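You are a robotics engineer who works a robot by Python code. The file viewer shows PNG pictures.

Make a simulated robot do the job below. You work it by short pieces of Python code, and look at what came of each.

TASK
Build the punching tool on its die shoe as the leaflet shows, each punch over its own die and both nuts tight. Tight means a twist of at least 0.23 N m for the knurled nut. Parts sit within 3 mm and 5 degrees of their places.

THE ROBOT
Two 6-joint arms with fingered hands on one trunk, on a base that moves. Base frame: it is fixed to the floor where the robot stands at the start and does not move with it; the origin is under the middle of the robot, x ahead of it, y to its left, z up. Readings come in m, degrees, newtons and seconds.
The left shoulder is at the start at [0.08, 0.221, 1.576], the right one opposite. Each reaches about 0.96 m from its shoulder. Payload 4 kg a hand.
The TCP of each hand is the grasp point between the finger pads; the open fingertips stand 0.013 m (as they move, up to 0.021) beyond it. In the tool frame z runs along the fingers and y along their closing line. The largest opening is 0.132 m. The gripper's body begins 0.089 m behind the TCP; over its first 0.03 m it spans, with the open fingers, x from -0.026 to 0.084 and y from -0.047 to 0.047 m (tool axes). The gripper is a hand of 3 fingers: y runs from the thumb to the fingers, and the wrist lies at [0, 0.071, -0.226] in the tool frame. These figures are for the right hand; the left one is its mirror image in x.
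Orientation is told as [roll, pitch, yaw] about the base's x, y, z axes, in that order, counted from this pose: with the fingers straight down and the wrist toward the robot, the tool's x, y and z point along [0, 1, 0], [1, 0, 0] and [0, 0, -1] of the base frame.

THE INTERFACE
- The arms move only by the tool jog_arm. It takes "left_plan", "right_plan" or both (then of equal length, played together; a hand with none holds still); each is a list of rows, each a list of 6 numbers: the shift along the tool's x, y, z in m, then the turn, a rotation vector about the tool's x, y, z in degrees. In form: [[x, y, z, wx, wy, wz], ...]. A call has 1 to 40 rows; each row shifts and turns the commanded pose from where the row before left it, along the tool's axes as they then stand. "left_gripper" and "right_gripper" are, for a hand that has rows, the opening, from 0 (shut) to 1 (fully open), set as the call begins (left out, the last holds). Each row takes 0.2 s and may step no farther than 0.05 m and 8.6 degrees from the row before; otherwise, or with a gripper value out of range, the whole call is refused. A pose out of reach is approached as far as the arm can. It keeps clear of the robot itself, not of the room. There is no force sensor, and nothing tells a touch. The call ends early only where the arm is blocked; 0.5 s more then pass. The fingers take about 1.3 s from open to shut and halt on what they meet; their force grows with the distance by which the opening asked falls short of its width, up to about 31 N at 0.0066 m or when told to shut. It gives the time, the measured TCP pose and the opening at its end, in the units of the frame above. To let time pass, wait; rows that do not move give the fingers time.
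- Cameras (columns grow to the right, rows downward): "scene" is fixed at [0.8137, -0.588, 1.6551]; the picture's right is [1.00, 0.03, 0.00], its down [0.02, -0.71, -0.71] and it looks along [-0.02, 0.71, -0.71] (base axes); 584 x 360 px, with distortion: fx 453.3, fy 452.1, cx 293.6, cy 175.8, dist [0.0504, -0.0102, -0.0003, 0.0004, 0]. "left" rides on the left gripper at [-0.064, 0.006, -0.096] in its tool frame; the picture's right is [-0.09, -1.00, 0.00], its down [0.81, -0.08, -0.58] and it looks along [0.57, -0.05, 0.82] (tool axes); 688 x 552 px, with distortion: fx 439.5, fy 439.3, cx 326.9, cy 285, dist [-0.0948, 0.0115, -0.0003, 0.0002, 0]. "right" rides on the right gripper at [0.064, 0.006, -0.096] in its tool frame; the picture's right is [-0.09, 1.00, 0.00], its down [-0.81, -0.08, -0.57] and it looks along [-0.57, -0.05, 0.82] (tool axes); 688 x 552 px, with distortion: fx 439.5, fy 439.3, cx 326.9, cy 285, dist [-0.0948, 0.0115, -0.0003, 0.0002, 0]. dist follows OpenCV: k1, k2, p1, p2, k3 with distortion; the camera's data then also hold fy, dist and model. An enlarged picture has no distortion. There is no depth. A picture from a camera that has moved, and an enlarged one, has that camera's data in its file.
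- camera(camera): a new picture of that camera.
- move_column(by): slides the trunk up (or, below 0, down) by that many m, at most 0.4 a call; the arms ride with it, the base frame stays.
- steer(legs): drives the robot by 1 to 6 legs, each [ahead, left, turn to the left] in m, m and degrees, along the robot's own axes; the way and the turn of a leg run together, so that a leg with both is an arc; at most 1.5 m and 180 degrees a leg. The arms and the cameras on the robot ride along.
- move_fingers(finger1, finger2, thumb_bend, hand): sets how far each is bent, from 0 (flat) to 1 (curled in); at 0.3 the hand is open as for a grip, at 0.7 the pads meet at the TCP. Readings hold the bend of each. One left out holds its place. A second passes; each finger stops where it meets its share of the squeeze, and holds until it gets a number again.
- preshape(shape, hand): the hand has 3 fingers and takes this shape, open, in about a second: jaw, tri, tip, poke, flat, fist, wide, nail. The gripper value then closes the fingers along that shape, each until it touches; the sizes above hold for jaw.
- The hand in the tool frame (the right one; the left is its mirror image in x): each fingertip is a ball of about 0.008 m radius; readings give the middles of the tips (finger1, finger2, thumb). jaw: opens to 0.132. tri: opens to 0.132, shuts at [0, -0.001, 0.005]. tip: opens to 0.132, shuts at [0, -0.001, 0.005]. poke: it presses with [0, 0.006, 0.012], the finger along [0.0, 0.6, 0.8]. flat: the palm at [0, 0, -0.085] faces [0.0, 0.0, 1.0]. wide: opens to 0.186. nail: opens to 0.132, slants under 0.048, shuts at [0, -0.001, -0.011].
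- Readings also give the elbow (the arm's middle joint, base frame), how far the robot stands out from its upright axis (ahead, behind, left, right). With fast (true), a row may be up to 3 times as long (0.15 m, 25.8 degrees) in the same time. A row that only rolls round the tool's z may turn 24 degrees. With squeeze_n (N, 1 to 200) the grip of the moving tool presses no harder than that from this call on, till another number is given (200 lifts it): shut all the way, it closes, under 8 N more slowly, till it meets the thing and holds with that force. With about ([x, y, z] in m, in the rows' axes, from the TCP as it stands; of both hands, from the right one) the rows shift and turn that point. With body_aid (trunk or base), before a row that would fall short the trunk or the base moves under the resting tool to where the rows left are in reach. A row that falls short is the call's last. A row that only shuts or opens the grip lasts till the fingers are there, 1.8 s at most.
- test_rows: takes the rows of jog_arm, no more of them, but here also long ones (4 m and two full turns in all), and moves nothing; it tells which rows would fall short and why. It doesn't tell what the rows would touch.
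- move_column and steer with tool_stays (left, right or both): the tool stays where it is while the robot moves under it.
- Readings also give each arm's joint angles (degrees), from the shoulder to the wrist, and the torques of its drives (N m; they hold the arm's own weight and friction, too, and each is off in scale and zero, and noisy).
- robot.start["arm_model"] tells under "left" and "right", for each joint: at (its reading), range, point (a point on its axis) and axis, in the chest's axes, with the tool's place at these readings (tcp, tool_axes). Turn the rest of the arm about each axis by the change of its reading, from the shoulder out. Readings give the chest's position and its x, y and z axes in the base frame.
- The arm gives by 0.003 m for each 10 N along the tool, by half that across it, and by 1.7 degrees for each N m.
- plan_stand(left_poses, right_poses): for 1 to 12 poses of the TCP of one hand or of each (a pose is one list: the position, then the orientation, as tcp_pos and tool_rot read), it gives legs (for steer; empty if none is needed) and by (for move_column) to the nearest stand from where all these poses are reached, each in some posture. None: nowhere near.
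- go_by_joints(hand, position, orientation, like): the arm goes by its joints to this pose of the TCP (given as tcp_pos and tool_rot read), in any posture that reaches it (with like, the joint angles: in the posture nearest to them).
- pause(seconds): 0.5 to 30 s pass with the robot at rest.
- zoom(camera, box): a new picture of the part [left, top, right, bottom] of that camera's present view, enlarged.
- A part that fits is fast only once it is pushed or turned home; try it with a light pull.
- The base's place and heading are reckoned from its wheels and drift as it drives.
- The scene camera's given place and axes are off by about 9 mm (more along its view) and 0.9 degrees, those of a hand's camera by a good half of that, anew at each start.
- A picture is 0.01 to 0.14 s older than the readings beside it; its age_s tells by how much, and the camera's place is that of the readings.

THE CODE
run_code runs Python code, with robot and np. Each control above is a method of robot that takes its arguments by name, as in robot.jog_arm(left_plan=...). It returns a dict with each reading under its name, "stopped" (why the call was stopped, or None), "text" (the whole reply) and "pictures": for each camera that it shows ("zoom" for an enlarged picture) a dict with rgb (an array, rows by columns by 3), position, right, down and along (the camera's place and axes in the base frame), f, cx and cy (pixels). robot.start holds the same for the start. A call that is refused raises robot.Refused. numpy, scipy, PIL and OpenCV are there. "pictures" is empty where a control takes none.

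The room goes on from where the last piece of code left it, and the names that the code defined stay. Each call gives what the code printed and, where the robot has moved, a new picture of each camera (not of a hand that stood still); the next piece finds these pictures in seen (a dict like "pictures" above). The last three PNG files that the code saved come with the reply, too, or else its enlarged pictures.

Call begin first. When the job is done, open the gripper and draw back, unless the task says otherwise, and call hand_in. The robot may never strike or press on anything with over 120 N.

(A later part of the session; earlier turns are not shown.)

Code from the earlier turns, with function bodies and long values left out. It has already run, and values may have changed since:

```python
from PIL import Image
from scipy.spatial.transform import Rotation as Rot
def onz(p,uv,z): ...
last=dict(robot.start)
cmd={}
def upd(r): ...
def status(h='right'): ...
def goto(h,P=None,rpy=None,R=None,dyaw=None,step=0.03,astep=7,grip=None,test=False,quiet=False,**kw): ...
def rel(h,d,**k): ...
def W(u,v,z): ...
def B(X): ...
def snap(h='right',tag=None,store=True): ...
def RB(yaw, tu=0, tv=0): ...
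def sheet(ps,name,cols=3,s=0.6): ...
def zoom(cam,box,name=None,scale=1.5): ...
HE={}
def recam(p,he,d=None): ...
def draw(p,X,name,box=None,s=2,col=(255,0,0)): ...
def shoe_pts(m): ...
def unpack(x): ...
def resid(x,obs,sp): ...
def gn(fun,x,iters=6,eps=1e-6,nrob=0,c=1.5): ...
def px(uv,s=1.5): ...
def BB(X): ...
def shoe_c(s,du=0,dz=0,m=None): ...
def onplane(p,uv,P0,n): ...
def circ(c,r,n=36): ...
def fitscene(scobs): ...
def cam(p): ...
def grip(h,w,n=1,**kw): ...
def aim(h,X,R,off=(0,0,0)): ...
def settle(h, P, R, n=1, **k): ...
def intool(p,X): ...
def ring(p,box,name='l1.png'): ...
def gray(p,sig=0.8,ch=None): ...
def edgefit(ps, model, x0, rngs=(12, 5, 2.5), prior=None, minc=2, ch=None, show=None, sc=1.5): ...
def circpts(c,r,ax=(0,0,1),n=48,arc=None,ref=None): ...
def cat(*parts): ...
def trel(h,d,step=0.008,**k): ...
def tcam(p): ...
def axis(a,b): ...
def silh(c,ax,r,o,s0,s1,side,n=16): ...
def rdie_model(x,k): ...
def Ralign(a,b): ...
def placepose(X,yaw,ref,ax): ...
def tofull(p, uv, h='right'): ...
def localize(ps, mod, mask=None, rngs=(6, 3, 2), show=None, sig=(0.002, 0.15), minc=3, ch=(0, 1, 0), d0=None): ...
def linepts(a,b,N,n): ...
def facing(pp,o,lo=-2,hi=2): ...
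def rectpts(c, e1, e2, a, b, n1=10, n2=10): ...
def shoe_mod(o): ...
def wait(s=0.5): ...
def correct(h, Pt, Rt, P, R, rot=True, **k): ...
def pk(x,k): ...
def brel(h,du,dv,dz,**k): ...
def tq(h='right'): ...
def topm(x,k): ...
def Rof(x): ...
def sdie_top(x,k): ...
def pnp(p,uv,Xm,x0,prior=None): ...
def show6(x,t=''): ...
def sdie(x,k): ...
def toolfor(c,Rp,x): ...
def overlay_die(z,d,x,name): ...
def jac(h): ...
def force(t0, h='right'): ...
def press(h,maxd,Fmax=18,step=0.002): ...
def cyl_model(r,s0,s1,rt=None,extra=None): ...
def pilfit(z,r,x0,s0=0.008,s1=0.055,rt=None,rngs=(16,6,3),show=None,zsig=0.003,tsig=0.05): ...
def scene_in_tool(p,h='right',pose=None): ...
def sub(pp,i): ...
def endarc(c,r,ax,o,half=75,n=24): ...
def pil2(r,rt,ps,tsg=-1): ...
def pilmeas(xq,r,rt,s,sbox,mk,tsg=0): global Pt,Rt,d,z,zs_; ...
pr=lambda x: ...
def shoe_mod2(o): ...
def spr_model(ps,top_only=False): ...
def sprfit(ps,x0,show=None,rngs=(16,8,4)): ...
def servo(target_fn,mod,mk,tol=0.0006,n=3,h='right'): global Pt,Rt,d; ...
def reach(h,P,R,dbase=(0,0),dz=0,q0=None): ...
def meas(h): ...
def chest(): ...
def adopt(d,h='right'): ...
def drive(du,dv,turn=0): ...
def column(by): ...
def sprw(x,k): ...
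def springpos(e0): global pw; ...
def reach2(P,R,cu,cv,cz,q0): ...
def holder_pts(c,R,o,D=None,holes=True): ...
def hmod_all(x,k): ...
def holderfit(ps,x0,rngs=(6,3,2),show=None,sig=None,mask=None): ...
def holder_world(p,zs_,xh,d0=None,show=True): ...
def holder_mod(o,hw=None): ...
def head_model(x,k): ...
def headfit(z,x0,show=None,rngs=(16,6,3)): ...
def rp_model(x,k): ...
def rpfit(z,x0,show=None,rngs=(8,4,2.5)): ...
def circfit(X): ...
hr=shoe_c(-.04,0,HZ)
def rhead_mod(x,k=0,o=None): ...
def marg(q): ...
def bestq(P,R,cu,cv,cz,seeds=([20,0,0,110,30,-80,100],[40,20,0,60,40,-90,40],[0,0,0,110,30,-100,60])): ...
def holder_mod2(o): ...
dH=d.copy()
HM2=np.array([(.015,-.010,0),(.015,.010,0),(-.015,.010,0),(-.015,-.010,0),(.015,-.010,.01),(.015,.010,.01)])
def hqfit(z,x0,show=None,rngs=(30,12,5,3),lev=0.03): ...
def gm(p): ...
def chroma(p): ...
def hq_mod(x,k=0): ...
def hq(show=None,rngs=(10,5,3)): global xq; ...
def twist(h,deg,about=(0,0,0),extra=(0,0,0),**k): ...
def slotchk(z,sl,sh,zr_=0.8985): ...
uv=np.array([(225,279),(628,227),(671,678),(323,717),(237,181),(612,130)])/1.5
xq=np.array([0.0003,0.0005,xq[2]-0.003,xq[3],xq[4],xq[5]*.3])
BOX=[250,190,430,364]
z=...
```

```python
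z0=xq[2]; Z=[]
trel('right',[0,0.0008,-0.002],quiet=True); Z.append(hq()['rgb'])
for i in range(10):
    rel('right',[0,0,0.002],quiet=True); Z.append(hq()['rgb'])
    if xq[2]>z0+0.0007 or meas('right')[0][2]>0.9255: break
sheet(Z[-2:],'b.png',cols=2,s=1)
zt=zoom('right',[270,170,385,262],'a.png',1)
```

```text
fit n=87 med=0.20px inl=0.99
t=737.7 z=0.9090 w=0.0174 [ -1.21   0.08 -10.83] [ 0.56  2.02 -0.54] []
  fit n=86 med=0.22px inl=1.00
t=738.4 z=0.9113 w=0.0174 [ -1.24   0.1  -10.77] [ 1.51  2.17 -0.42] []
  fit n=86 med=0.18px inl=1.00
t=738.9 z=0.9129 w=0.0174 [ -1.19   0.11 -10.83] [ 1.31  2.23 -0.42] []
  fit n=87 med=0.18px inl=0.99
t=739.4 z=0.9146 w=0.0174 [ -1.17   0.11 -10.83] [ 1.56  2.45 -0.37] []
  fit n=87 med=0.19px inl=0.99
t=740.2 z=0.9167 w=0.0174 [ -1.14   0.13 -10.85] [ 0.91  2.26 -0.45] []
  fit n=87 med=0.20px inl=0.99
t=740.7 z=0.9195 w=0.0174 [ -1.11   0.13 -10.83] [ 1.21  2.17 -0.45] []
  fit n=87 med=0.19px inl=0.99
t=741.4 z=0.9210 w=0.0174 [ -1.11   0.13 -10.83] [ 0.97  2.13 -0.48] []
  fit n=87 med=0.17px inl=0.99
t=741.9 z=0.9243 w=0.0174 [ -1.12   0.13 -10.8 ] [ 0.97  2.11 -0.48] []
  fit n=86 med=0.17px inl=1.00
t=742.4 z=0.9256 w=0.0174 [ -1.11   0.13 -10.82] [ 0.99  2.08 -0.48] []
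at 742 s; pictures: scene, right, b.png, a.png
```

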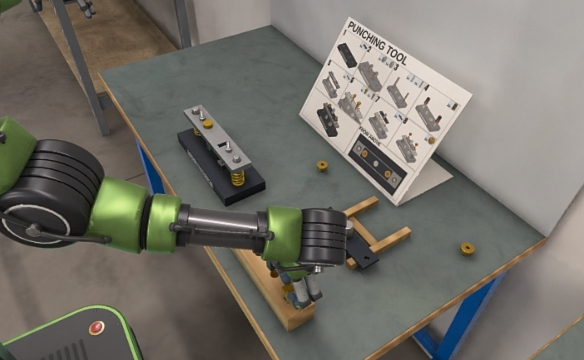

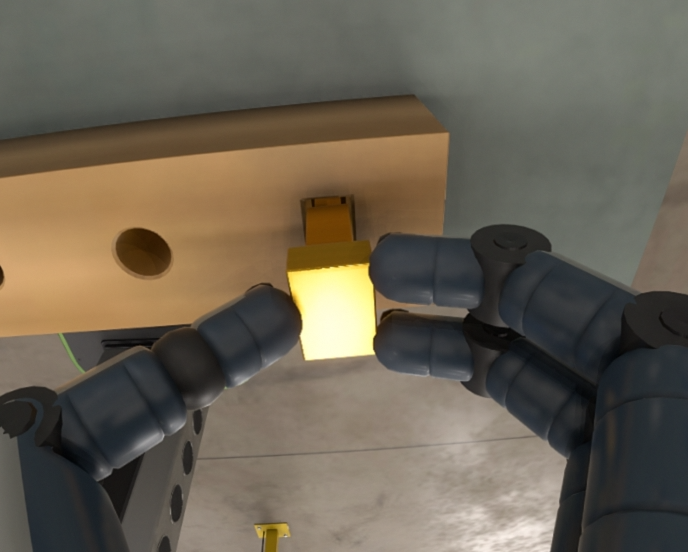

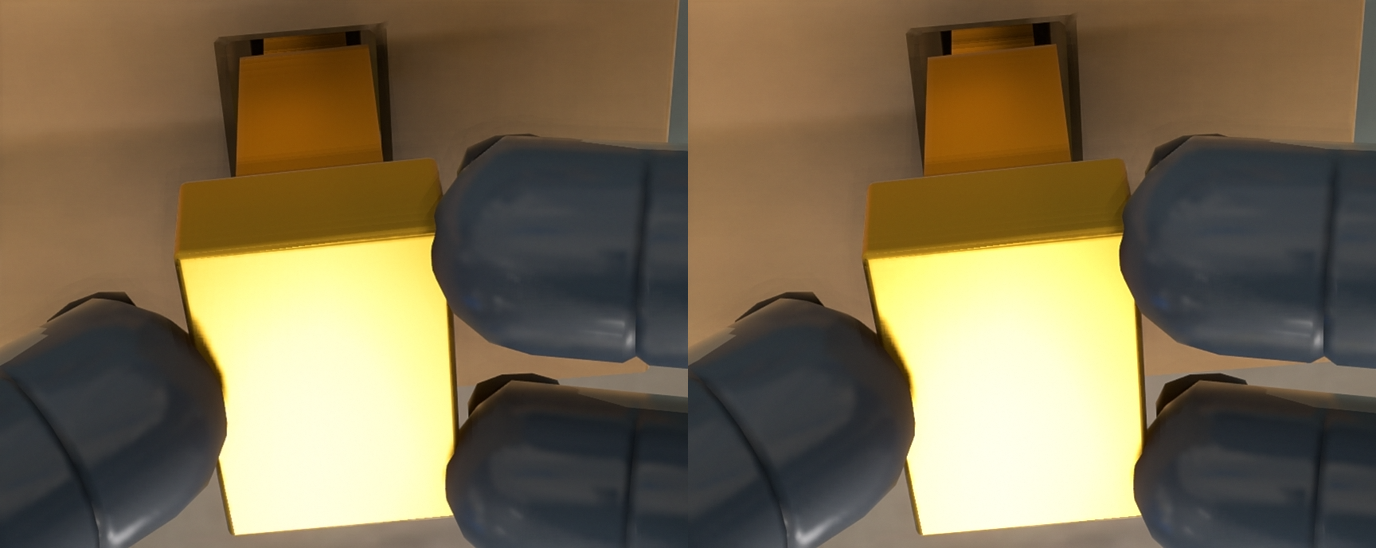

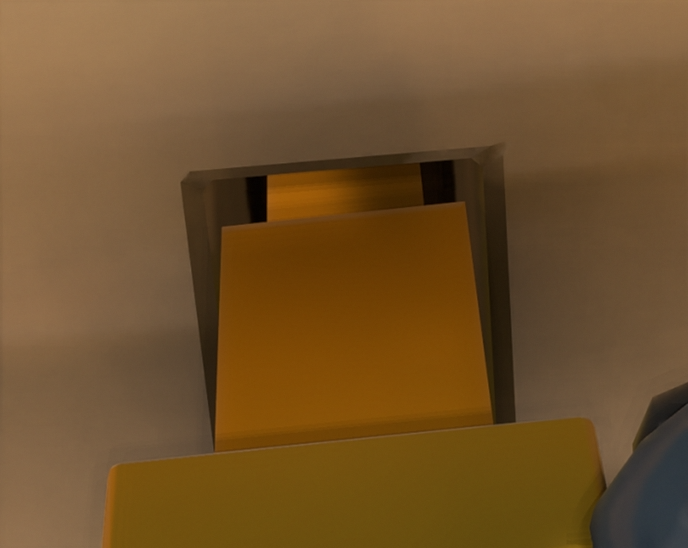

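```python
e=slotchk(zt,[(180,176),(507,141)],[(222,227),(466,202)])
twist('right',8,(0.0,-0.0003,0),extra=(e[0]*.3,e[1]*.5,0),astep=3); hq()
twist('right',8,(0.0,-0.0003,0),astep=3); wait(0.5); hq()
zb=zoom('right',[270,170,385,262],'a.png',1)
```

```text
slot [-0.31 -0.38 27.12] -0.3 shank [ 0.69 -0.39 23.18] -0.8
  fit n=87 med=0.21px inl=0.99
t=743.3 z=0.9255 w=0.0174 [ -1.21   0.13 -10.65] [ 0.54  2.04 -0.6 ] []
  fit n=87 med=0.18px inl=0.99
t=744.7 z=0.9255 w=0.0174 [ -1.22   0.13 -10.63] [ 0.84  2.63 -0.49] []
at 745 s; pictures: scene, right, a.png
```

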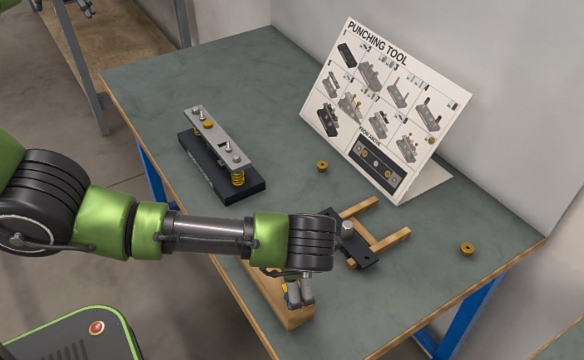

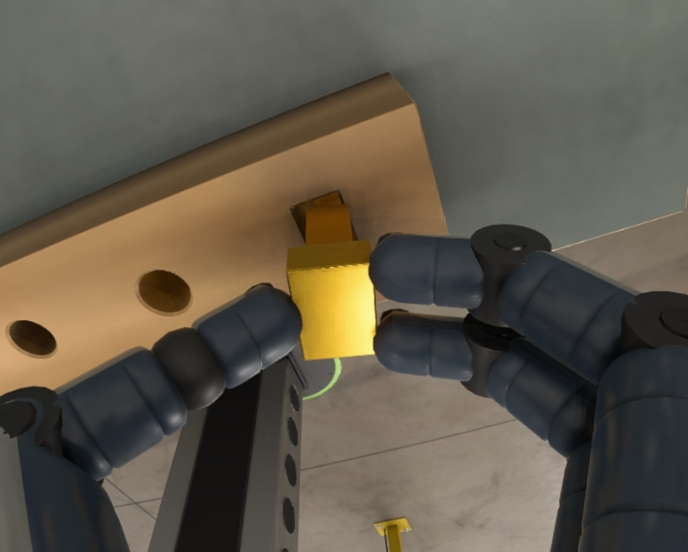

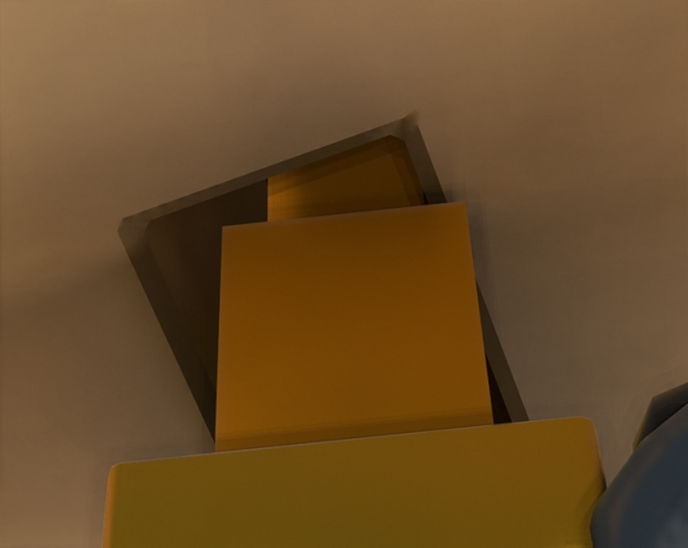

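```python
e=slotchk(zb,[(116,223),(419,110)],[(222,227),(467,202)])
t0=tq('right')
for i in range(9):
    rel('right',[0,0,-0.001],quiet=True); print(force(t0,'right'),end=' '); hq(rngs=(14,6,3))
    if xq[2]<-0.0124: break
zb=zoom('right',BOX,'a.png',1); print(last['right_fingertips'])
```

```text
slot [ 0.22 -0.54 26.91] -15.6 shank [ 0.59 -0.38 23.37] -0.7
[-0.6  0.5 -0.3]   fit n=86 med=0.18px inl=1.00
t=745.3 z=0.9239 w=0.0174 [ -1.27   0.13 -10.76] [ 1.21  2.04 -0.65] []
[-0.5 -0.1  1.8]   fit n=86 med=0.20px inl=1.00
t=745.8 z=0.9234 w=0.0173 [ -1.22   0.22 -11.12] [ 1.96  2.11 -0.77] []
[-0.5 -0.2  4.1]   fit n=86 med=0.20px inl=1.00
t=746.3 z=0.9236 w=0.0179 [ -1.22   0.32 -11.38] [ 1.06  1.81 -1.13] []
[-1.1 -0.9  5.1]   fit n=83 med=0.18px inl=1.00
t=746.7 z=0.9234 w=0.0179 [ -1.23   0.39 -11.73] [ 1.57  1.92 -1.39] []
[-0.4 -0.3  4.8]   fit n=80 med=0.18px inl=0.99
t=747.0 z=0.9237 w=0.018 [ -1.22   0.41 -12.  ] [ 0.81  1.52 -1.46] []
[-0.8 -0.   5.8]   fit n=72 med=0.19px inl=1.00
t=747.5 z=0.9229 w=0.0179 [ -1.22   0.48 -12.49] [ 1.35  1.49 -1.75] []
[[0.0121, 0.0159, -0.0104], [-0.0125, 0.016, -0.0107], [0.0004, -0.0177, -0.0118]]
at 747 s; pictures: scene, right, a.png
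```

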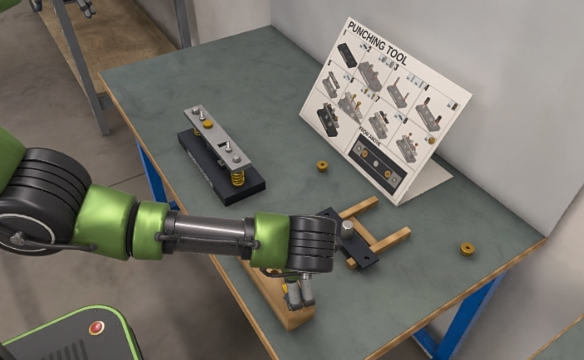

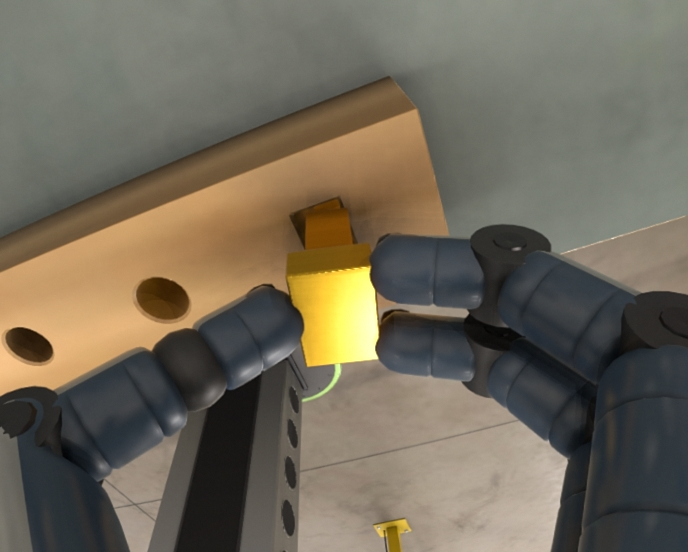

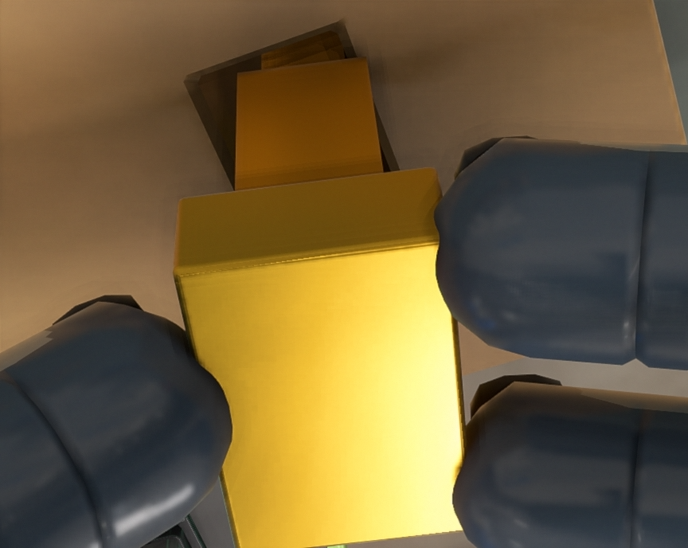

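```python
rel('right',[0,0,-0.001],quiet=True); hq(rngs=(14,6,3))
grip('right',0,squeeze_n=8); hq(rngs=(14,6,3))
rel('right',[0,0,0.007],step=0.003,quiet=True); hq(rngs=(20,8,3))
twist('right',-14,(0.0,-0.0003,0),astep=4); hq()
for i in range(4):
    wait(3); z=hq()
print(last['right_fingertips']); Image.fromarray(z['rgb']).save('a.png')
```

```text
fit n=62 med=0.24px inl=0.98
t=747.9 z=0.9212 w=0.0181 [ -1.25   0.57 -13.3 ] [ 1.53  1.26 -2.08] []
w 0.0181 bend [0.71, 0.71, 0.49] tips [[0.0121, 0.0159, -0.0104], [-0.0125, 0.016, -0.0107], [0.0004, -0.0177, -0.0118]]
  fit n=58 med=0.21px inl=1.00
t=748.2 z=0.9210 w=0.0181 [ -1.25   0.6  -13.84] [ 2.13  2.21 -2.  ] []
  fit n=59 med=0.19px inl=1.00
t=749.2 z=0.9250 w=0.018 [ -1.2    0.52 -13.18] [ 2.12  0.64 -1.51] []
  fit n=60 med=0.20px inl=1.00
t=750.7 z=0.9249 w=0.018 [ -1.17   0.52 -13.19] [ 2.54  0.74 -1.37] []
  fit n=69 med=0.20px inl=1.00
t=753.7 z=0.9249 w=0.017 [ -1.18   0.11 -12.8 ] [ 0.14  2.17 -1.78] []
  fit n=67 med=0.20px inl=0.99
t=756.7 z=0.9248 w=0.0172 [ -1.16   0.46 -12.92] [ 2.15  1.12 -1.41] []
  fit n=70 med=0.17px inl=1.00
t=759.7 z=0.9248 w=0.0162 [ -1.14   0.24 -12.54] [ 0.04  1.07 -1.51] []
  fit n=70 med=0.16px inl=1.00
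t=762.7 z=0.9248 w=0.0162 [ -1.13   0.24 -12.55] [ 0.03  1.06 -1.51] []
[[0.0125, 0.015, -0.011], [-0.0125, 0.016, -0.0107], [0.0001, -0.0172, -0.0118]]
at 763 s; pictures: scene, right, a.png
```

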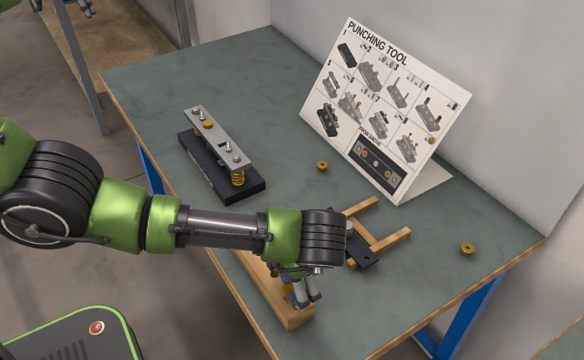

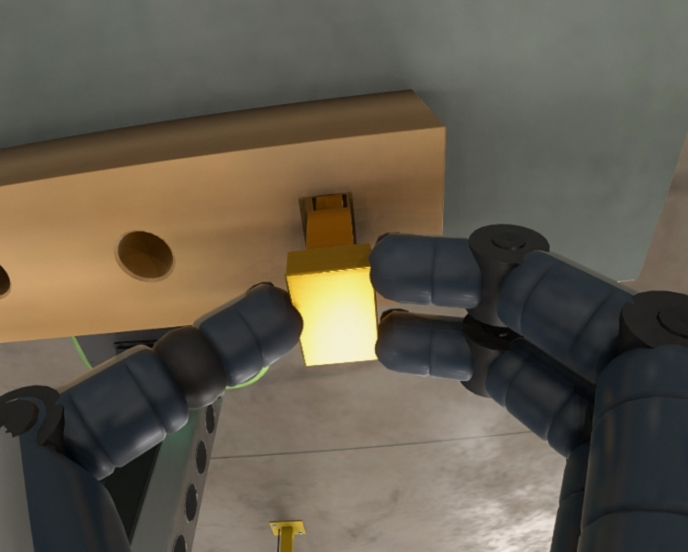

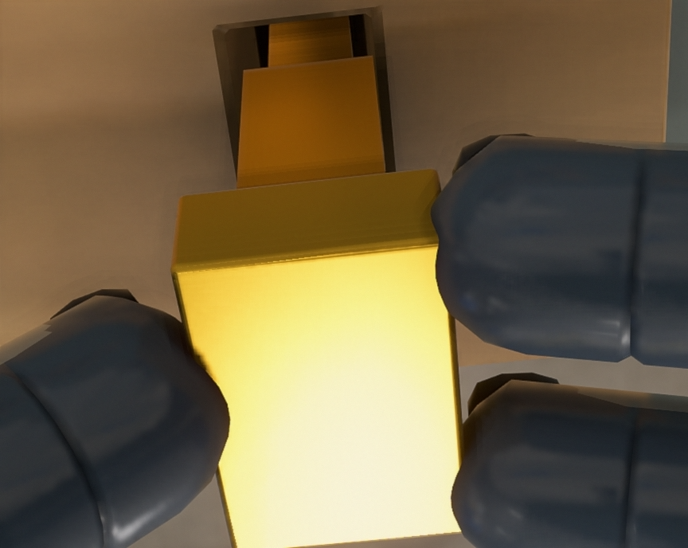

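```python
for i in range(5):
    wait(3); z=hq()
print(last['right_fingertips'])
goto('right',np.r_[hr[:2],1.0],R=RB(-88.3),test=True)
```

```text
fit n=67 med=0.19px inl=1.00
t=765.7 z=0.9248 w=0.0167 [ -1.14   0.47 -12.82] [ 1.62  1.08 -1.37] []
  fit n=67 med=0.22px inl=1.00
t=768.7 z=0.9248 w=0.0167 [ -1.17   0.47 -12.77] [ 1.46  1.03 -1.38] []
  fit n=67 med=0.19px inl=1.00
t=771.7 z=0.9248 w=0.0167 [ -1.17   0.47 -12.77] [ 1.42  1.   -1.38] []
  fit n=72 med=0.22px inl=1.00
t=774.7 z=0.9249 w=0.0161 [ -1.17   0.23 -12.29] [-0.59  0.87 -1.45] []
  fit n=69 med=0.21px inl=1.00
t=777.7 z=0.9248 w=0.0162 [ -1.17   0.45 -12.6 ] [ 0.69  0.98 -1.38] []
[[0.0118, 0.0162, -0.011], [-0.0125, 0.016, -0.0107], [0.0002, -0.0173, -0.0135]]
every row is in reach
right fingertips at the last pose, as now bent (base frame): [[0.648, 0.218, 1.012], [0.629, 0.204, 1.012], [0.62, 0.238, 1.014]]
at 778 s; pictures: scene, 1604_zoom.png, 1606_zoom.png, 1608_zoom.png
```

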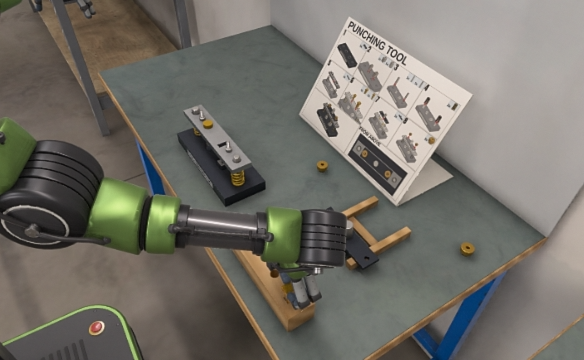

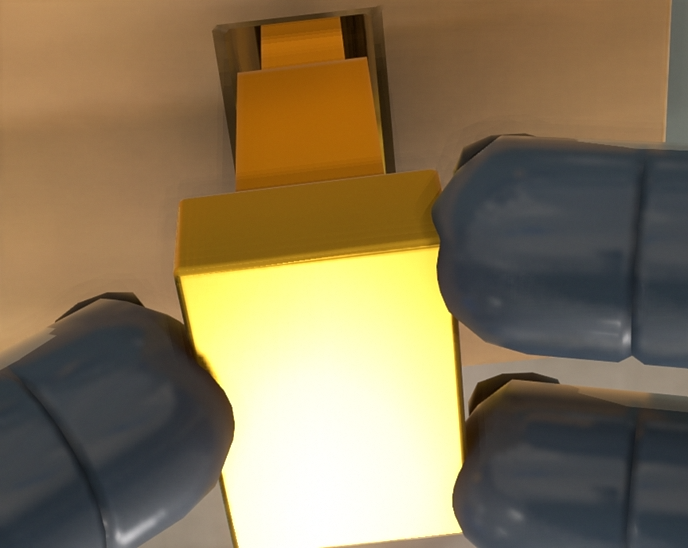

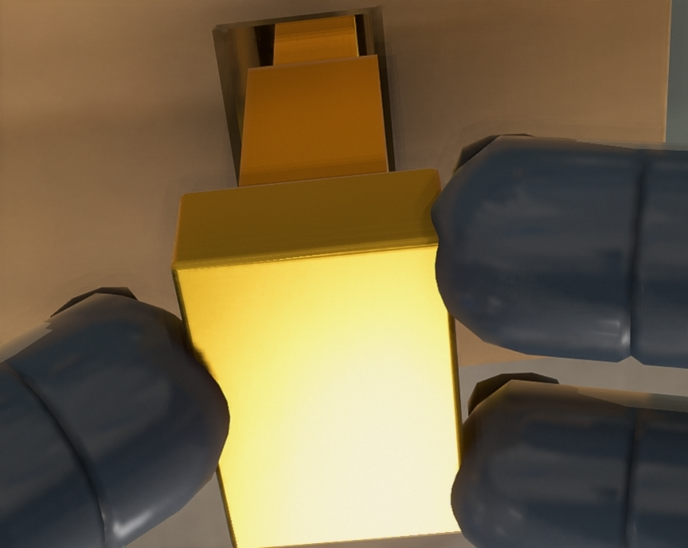

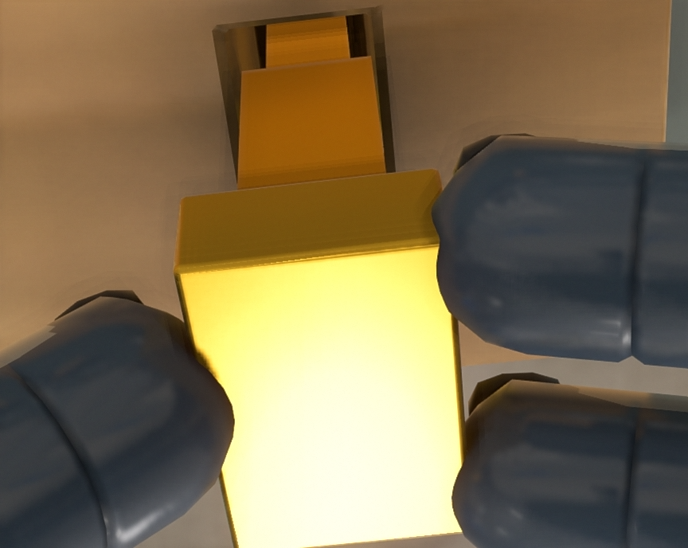

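```python
Pc,Rc=cmd['right']
goto('right',np.r_[Pc[:2],0.96],step=0.008,quiet=True)
xq_mean=np.array([-0.00117,0.0004,-0.0126,np.radians(0.7),np.radians(1.0),np.radians(-1.4)])
Rp=RB(-88.3+0.4)     # wanted punch frame (raw)
Rw=Rp@Rof(xq_mean).T
shoulder=xq_mean[:3]+Rof(xq_mean)@np.array([0,0,0.034])
hraw=hr-dH[:3]
Pw=hraw+[0,0,0.024]-Rw@shoulder; print(Pw)
goto('right',W(0.595,-0.34,1.025),R=Rw,step=0.02,quiet=True)
goto('right',np.r_[Pw[:2],1.027],step=0.018,quiet=True)
goto('right',Pw,step=0.01); wait(0.5)
hq(rngs=(20,8,3)); zt=zoom('right',[270,160,385,252],'a.png',1.5)
```

```text
[0.6263 0.2231 0.9969]
t=786.7 right P=[0.6272 0.2223 0.9989] rpy=[ -1.1  -0.6 -56. ] err_mm=[ 0.9 -0.8  2. ] errdeg=[ 0.   0.2 -0.1] w=0.0162 q=[-16  27   0  64  39 -83 103]
  fit n=66 med=0.25px inl=0.98
t=787.2 z=0.9990 w=0.0162 [ -1.1    0.46 -12.42] [ 0.51 -0.3  -1.64] []
at 787 s; pictures: scene, right, a.png
```

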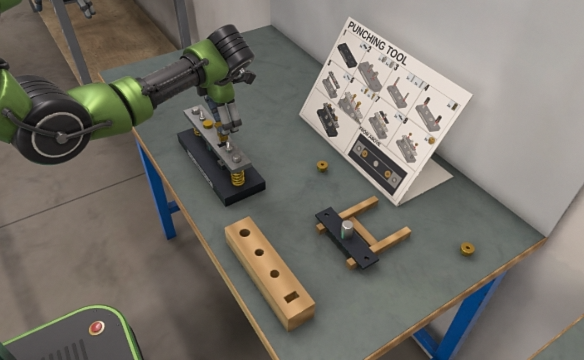

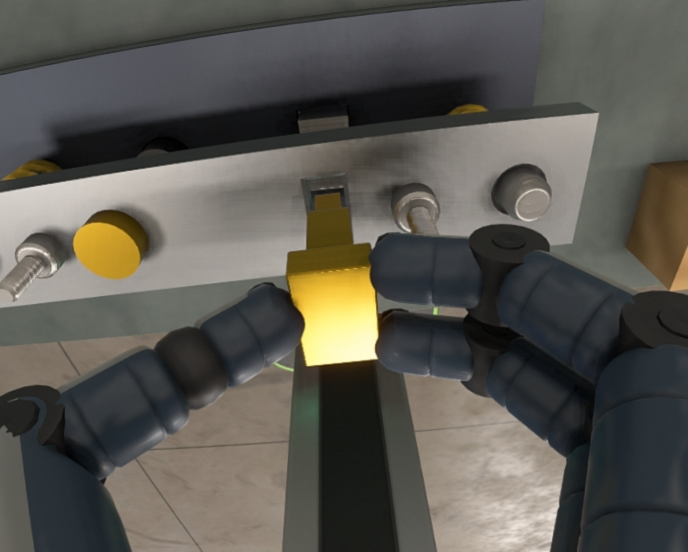

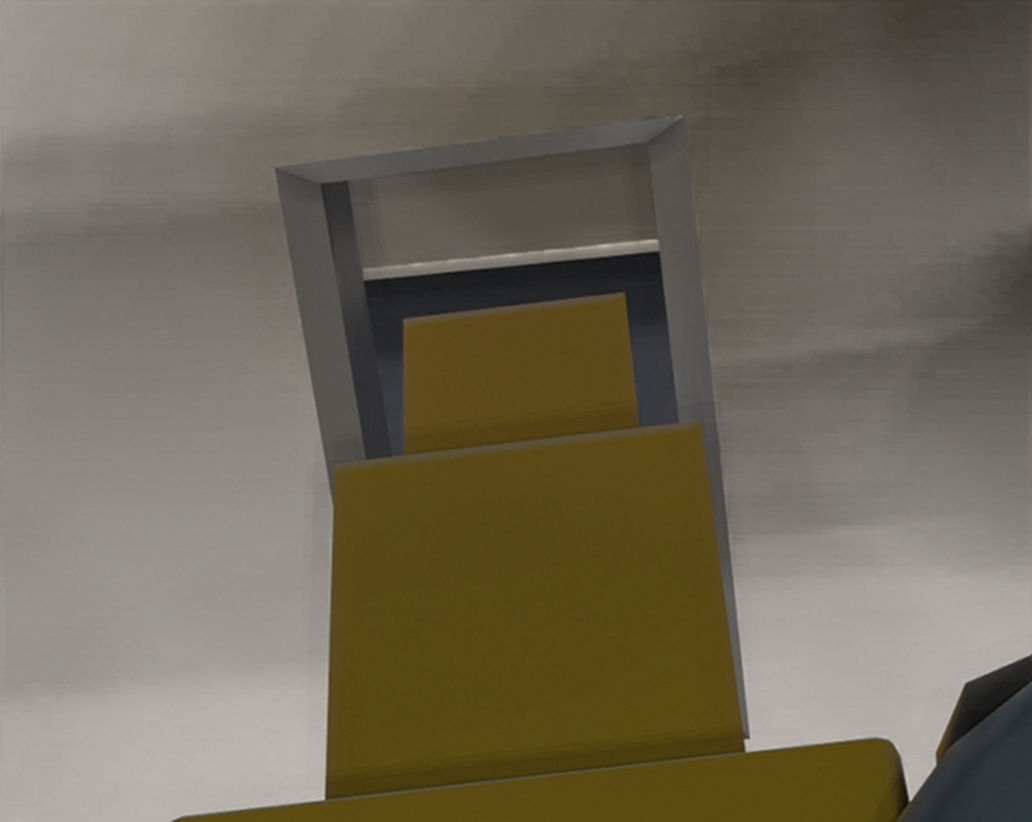

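```python
p=snap()
nmask=np.zeros((552,688),np.uint8); nmask[232:,170:]=1; nmask[280:,:]=1; nmask[190:240,303:356]=1; nmask[222:,480:560]=1
Pt,Rt,d=localize([p],holder_mod2,nmask,rngs=(6,3,2),sig=(0.003,0.3),show=['b.png'],d0=dH)
def rchk(z,d,hole,sh,tip=None):
    c=recam(z,HE['right'],d); P,R=z['tcp']; P=P+d[:3]; R=Rot.from_rotvec(d[3:]).as_matrix()@R
    def cen(X,L):
        t=X[1]-X[0]; t[2]=0; w=np.linalg.norm(t); t/=w; n=np.array([t[1],-t[0],0]); return X.mean(0)-n*L,np.degrees(np.arctan2(-t[0],t[1])),w
    zp=hr[2]; X=onz(c,np.array(hole,float),zp); c1,a1,w1=cen((X-P)@R,0.0138); hc_=P+R@c1
    S=onz(tcam(z),np.array(sh,float),xq[2]+0.034); c2,a2,w2=cen(S,0.012); sc_=P+R@c2
    print('hole w',round(w1*1000,2),'yaw',round(a1,2),'model dev',np.round(B(hc_-hr)*1000,2),'| shank w',round(w2*1000,2),'yaw',round(a2,2),'c',np.round(c2*1000,2),'height',round((sc_[2]-zp)*1000,1))
    a=R@(c2-xq[:3]); a/=np.linalg.norm(a); print(' axis tilt deg (u,v)',np.round(np.degrees(B(a)[:2]),2))
    if tip is not None:
        T=onz(tcam(z),np.array(tip,float),xq[2]+0.050); c3,a3,w3=cen(T,0.010); print(' tip w',round(w3*1000,2),np.round(c3*1000,2),'offset',np.round(B(hc_-P-R@c3)*1000,2))
    e=hc_-sc_; e[2]=0; print(' hole-shank (u,v) mm',np.round(B(e)*1000,2)); return e
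e=rchk(zt,d,np.array([(275,167),(685,114)])/1.5,np.array([(333,464),(702,422)])/1.5,np.array([(403,320),(625,292)])/1.5)
```

```text
loc n=95 med=0.52 inl=0.99 d_mm=[ 0.05  3.53 -0.77] deg=[-0.11 -0.28 -0.48] sd=[0.29 0.14 0.38]
hole w 15.78 yaw -1.74 model dev [-0.04 -0.24  0.23] | shank w 12.13 yaw -1.5 c [ 0.3  -0.23 21.58] height 26.5
 axis tilt deg (u,v) [1.44 0.31]
 tip w 8.14 [ 0.1  -0.51 37.58] offset [ -1.62   0.89 -10.3 ]
 hole-shank (u,v) mm [-2.09  0.94  0.  ]
at 787 s; pictures: b.png
```

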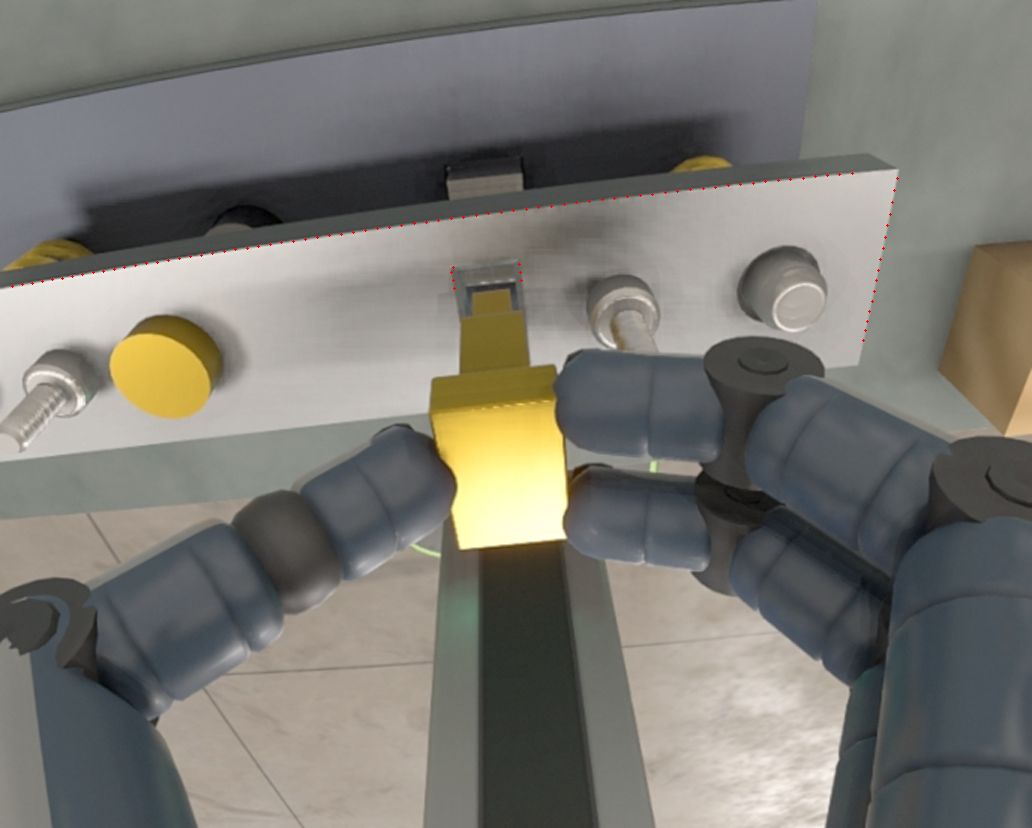

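```python
brel('right',-0.0015,0.0008,-0.004,quiet=True)
press('right',0.016,Fmax=3.5,step=0.004); wait(0.5)
hq(rngs=(14,6,3)); p=snap(); zt=zoom('right',[270,170,385,262],'a.png',1.5)
nmask=np.zeros((552,688),np.uint8); nmask[232:,170:]=1; nmask[290:,:]=1; nmask[200:240,296:362]=1; nmask[222:,480:560]=1
Pt,Rt,d=localize([p],holder_mod2,nmask,rngs=(6,3,2),sig=(0.003,0.3),d0=d)
```

```text
d=4 z=0.9896 ez=0.7 F=[ 0.1  0.4 -0.9]
  d=8 z=0.9870 ez=2.1 F=[ 0.1  0.6 -1.6]
  d=12 z=0.9824 ez=1.5 F=[ 0.2  0.3 -1.5]
  d=16 z=0.9781 ez=1.2 F=[ 0.3  0.3 -0.4]
  fit n=66 med=0.19px inl=0.98
t=790.7 z=0.9779 w=0.0162 [ -1.1    0.46 -12.43] [ 0.84 -0.   -1.45] []
  loc n=91 med=0.49 inl=0.98 d_mm=[-1.19  3.21  0.58] deg=[-0.13 -0.09 -0.6 ] sd=[0.17 0.09 0.33]
at 791 s; pictures: scene, right, a.png
```

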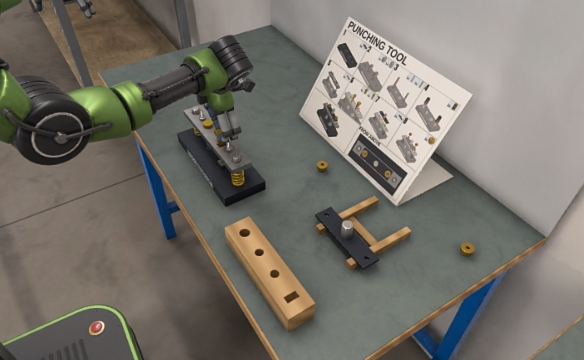

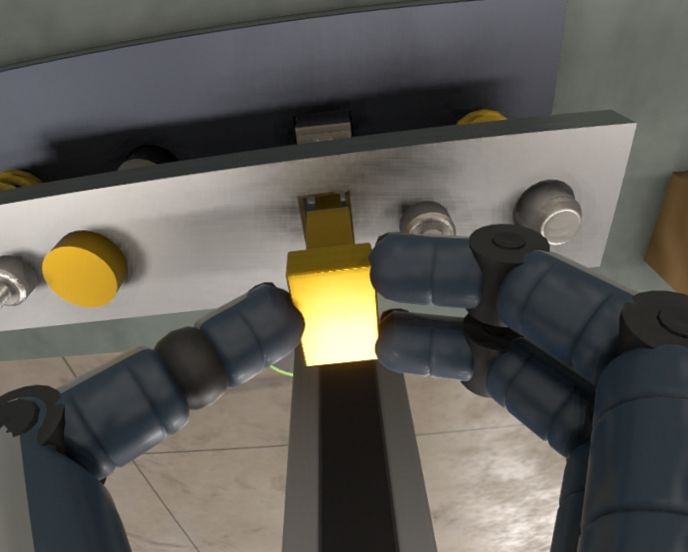

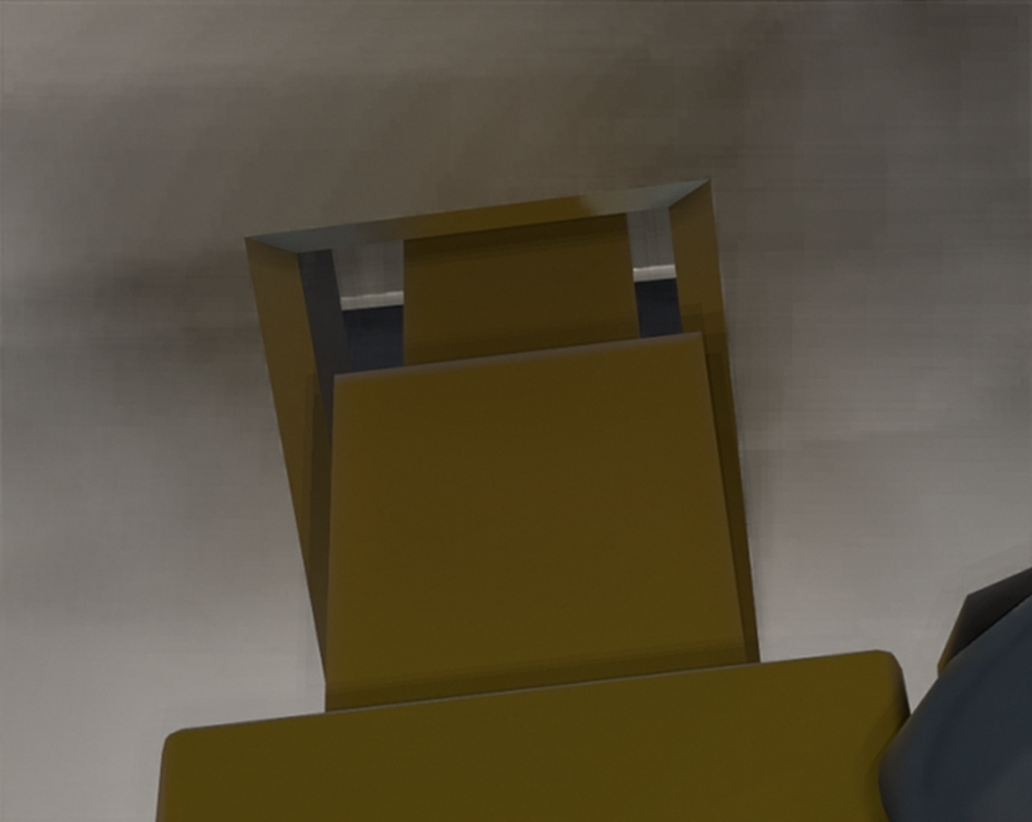

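```python
e=rchk(zt,d,np.array([(245,237),(711,179)])/1.5,np.array([(333,374),(702,333)])/1.5)
sc=zoom('scene',[205,115,265,160],'b.png',1.5)
```

```text
hole w 15.79 yaw -1.65 model dev [-0.08 -0.12  0.27] | shank w 12.1 yaw -1.33 c [ 0.31 -0.26 21.57] height 6.8
 axis tilt deg (u,v) [1.28 0.45]
 hole-shank (u,v) mm [0.42 0.91 0.  ]
at 791 s; pictures: b.png
```

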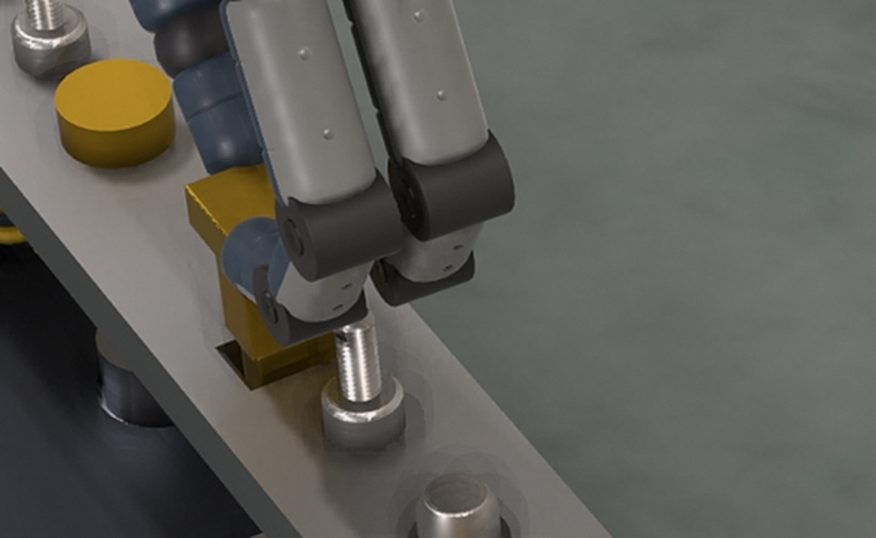

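```python
brel('right',0.0003,0.0008,-0.001,quiet=True)
t0=tq('right')
for i in range(14):
    rel('right',[0,0,-0.0015],quiet=True); F=force(t0,'right'); print(F,end=' '); hq(rngs=(14,6,3))
    if F[2]>3.5 or xq[2]<-0.0135: break
zt=zoom('right',[270,170,450,314],'a.png',1.5); sc=zoom('scene',[205,115,265,160],'b.png',1.5)
```

```text
[ 0.1  0.8 -1.2]   fit n=66 med=0.22px inl=0.98
t=791.8 z=0.9752 w=0.0162 [ -1.1    0.46 -12.43] [ 0.73 -0.15 -1.51] []
[-0.1  0.2  0.7]   fit n=66 med=0.21px inl=0.97
t=792.2 z=0.9755 w=0.0162 [ -1.1    0.46 -12.42] [ 0.6  -0.19 -1.58] []
[ 0.8  1.  -1. ]   fit n=63 med=0.17px inl=1.00
t=792.9 z=0.9736 w=0.0162 [ -1.17   0.46 -12.35] [ 1.32  2.11 -1.12] []
[ 0.3  0.3 -0.7]   fit n=67 med=0.24px inl=0.99
t=793.6 z=0.9715 w=0.0162 [ -1.1    0.46 -12.43] [ 0.51 -0.2  -1.59] []
[-0.3  0.6  0.6]   fit n=67 med=0.27px inl=1.00
t=793.9 z=0.9727 w=0.0162 [ -1.11   0.45 -12.41] [ 0.59 -0.17 -1.56] []
[-0.1 -0.  -0.5]   fit n=66 med=0.19px inl=0.98
t=794.5 z=0.9681 w=0.0163 [ -1.1    0.45 -12.51] [ 0.81 -0.35 -1.47] []
[ 0.1  0.4 -1.2]   fit n=64 med=0.20px inl=0.97
t=795.2 z=0.9665 w=0.0163 [ -1.17   0.45 -12.41] [ 1.39  1.62 -1.16] []
[-1.1 -0.1  1.6]   fit n=64 med=0.20px inl=0.97
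t=795.7 z=0.9661 w=0.0168 [ -1.2    0.44 -12.38] [ 1.35  1.59 -1.14] []
[-1.1  0.8  3. ]   fit n=63 med=0.17px inl=0.98
t=796.2 z=0.9649 w=0.0169 [ -1.2    0.38 -12.43] [ 0.98  1.31 -1.03] []
[ 0.4  1.1 -1.3]   fit n=65 med=0.29px inl=0.98
t=797.0 z=0.9615 w=0.0169 [ -1.15   0.37 -12.47] [ 0.78 -0.66 -1.63] []
[-0.8  0.2 -0.4]   fit n=64 med=0.19px inl=0.97
t=797.5 z=0.9618 w=0.0169 [ -1.23   0.39 -12.4 ] [ 1.19  1.21 -1.3 ] []
[-0.1  0.1  0.9]   fit n=65 med=0.31px inl=1.00
t=797.9 z=0.9599 w=0.0169 [ -1.17   0.39 -12.46] [ 0.79 -0.25 -1.5 ] []
[ 0.4  0.5 -1.1]   fit n=66 med=0.25px inl=0.98
t=798.5 z=0.9575 w=0.0169 [ -1.17   0.39 -12.43] [ 0.64 -0.14 -1.54] []
[ 0.  -0.4 -0.2]   fit n=66 med=0.33px inl=1.00
t=799.1 z=0.9572 w=0.0169 [ -1.19   0.38 -12.43] [ 0.82 -0.14 -1.5 ] []
at 799 s; pictures: scene, right, a.png, b.png
```

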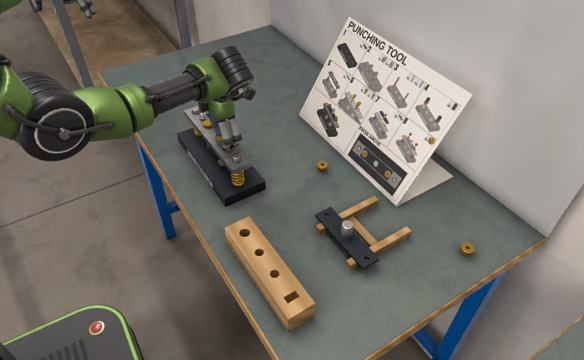

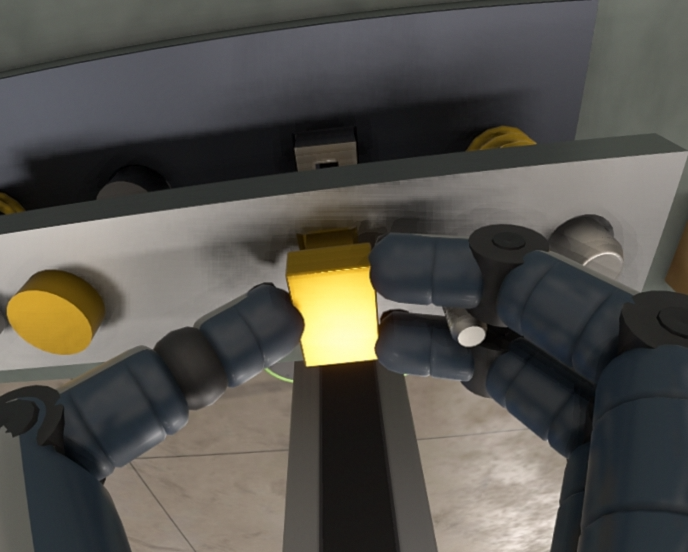

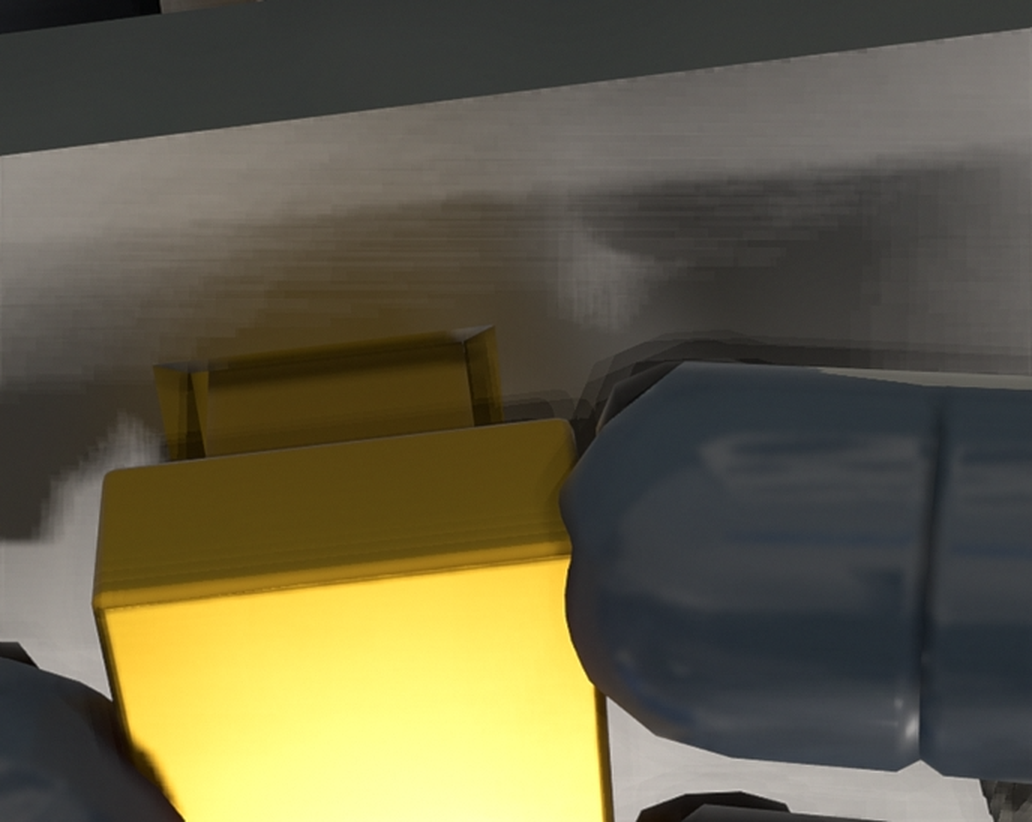

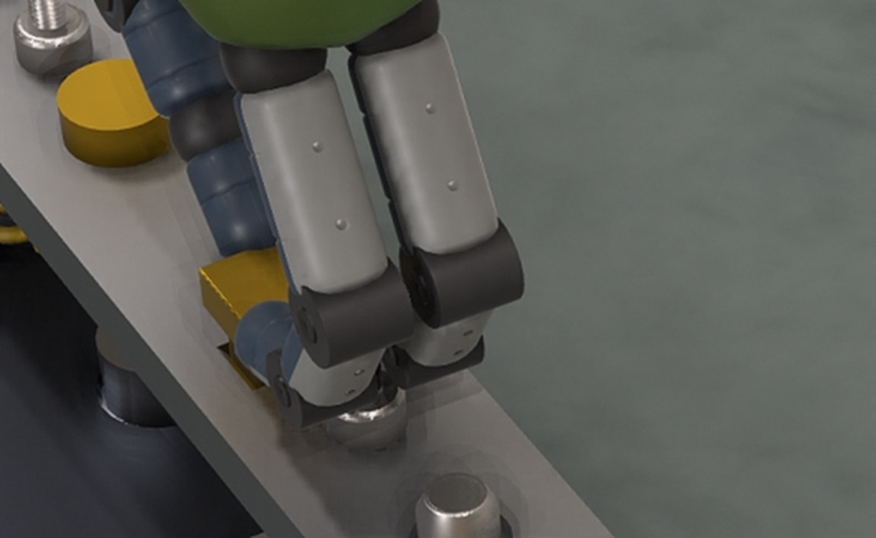

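```python
press('right',0.006,Fmax=2.8,step=0.0015)
grip('right',0.025,n=4); wait(0.5); print(last['right_fingertips'])
zt=zoom('right',[270,170,450,314],'a.png',1.5); sc=zoom('scene',[205,115,265,160],'b.png',1.5); status()
```

```text
d=2 z=0.9552 ez=1.8 F=[-0.2  0.7  0.2]
  d=3 z=0.9533 ez=1.4 F=[0.4 0.7 0.9]
  d=5 z=0.9533 ez=2.9 F=[0.9 0.8 2.6]
  d=6 z=0.9529 ez=4.0 F=[1.3 0.9 4.4]
w 0.0236 bend [0.7, 0.69, 0.48] tips [[0.0114, 0.0186, -0.0125], [-0.0114, 0.0198, -0.0113], [0.0, -0.0209, -0.0114]]
[[0.0122, 0.0195, -0.0111], [-0.0114, 0.0198, -0.0113], [0.0, -0.0209, -0.0114]]
t=802.9 right P=[0.6251 0.2238 0.9529] rpy=[ -0.9  -0.8 -55.9] err_mm=[0.7 0.  4. ] errdeg=[-0.  -0.1 -0. ] w=0.0234 q=[-16  29   0  54  39 -76  98]
at 803 s; pictures: scene, right, a.png, b.png
```

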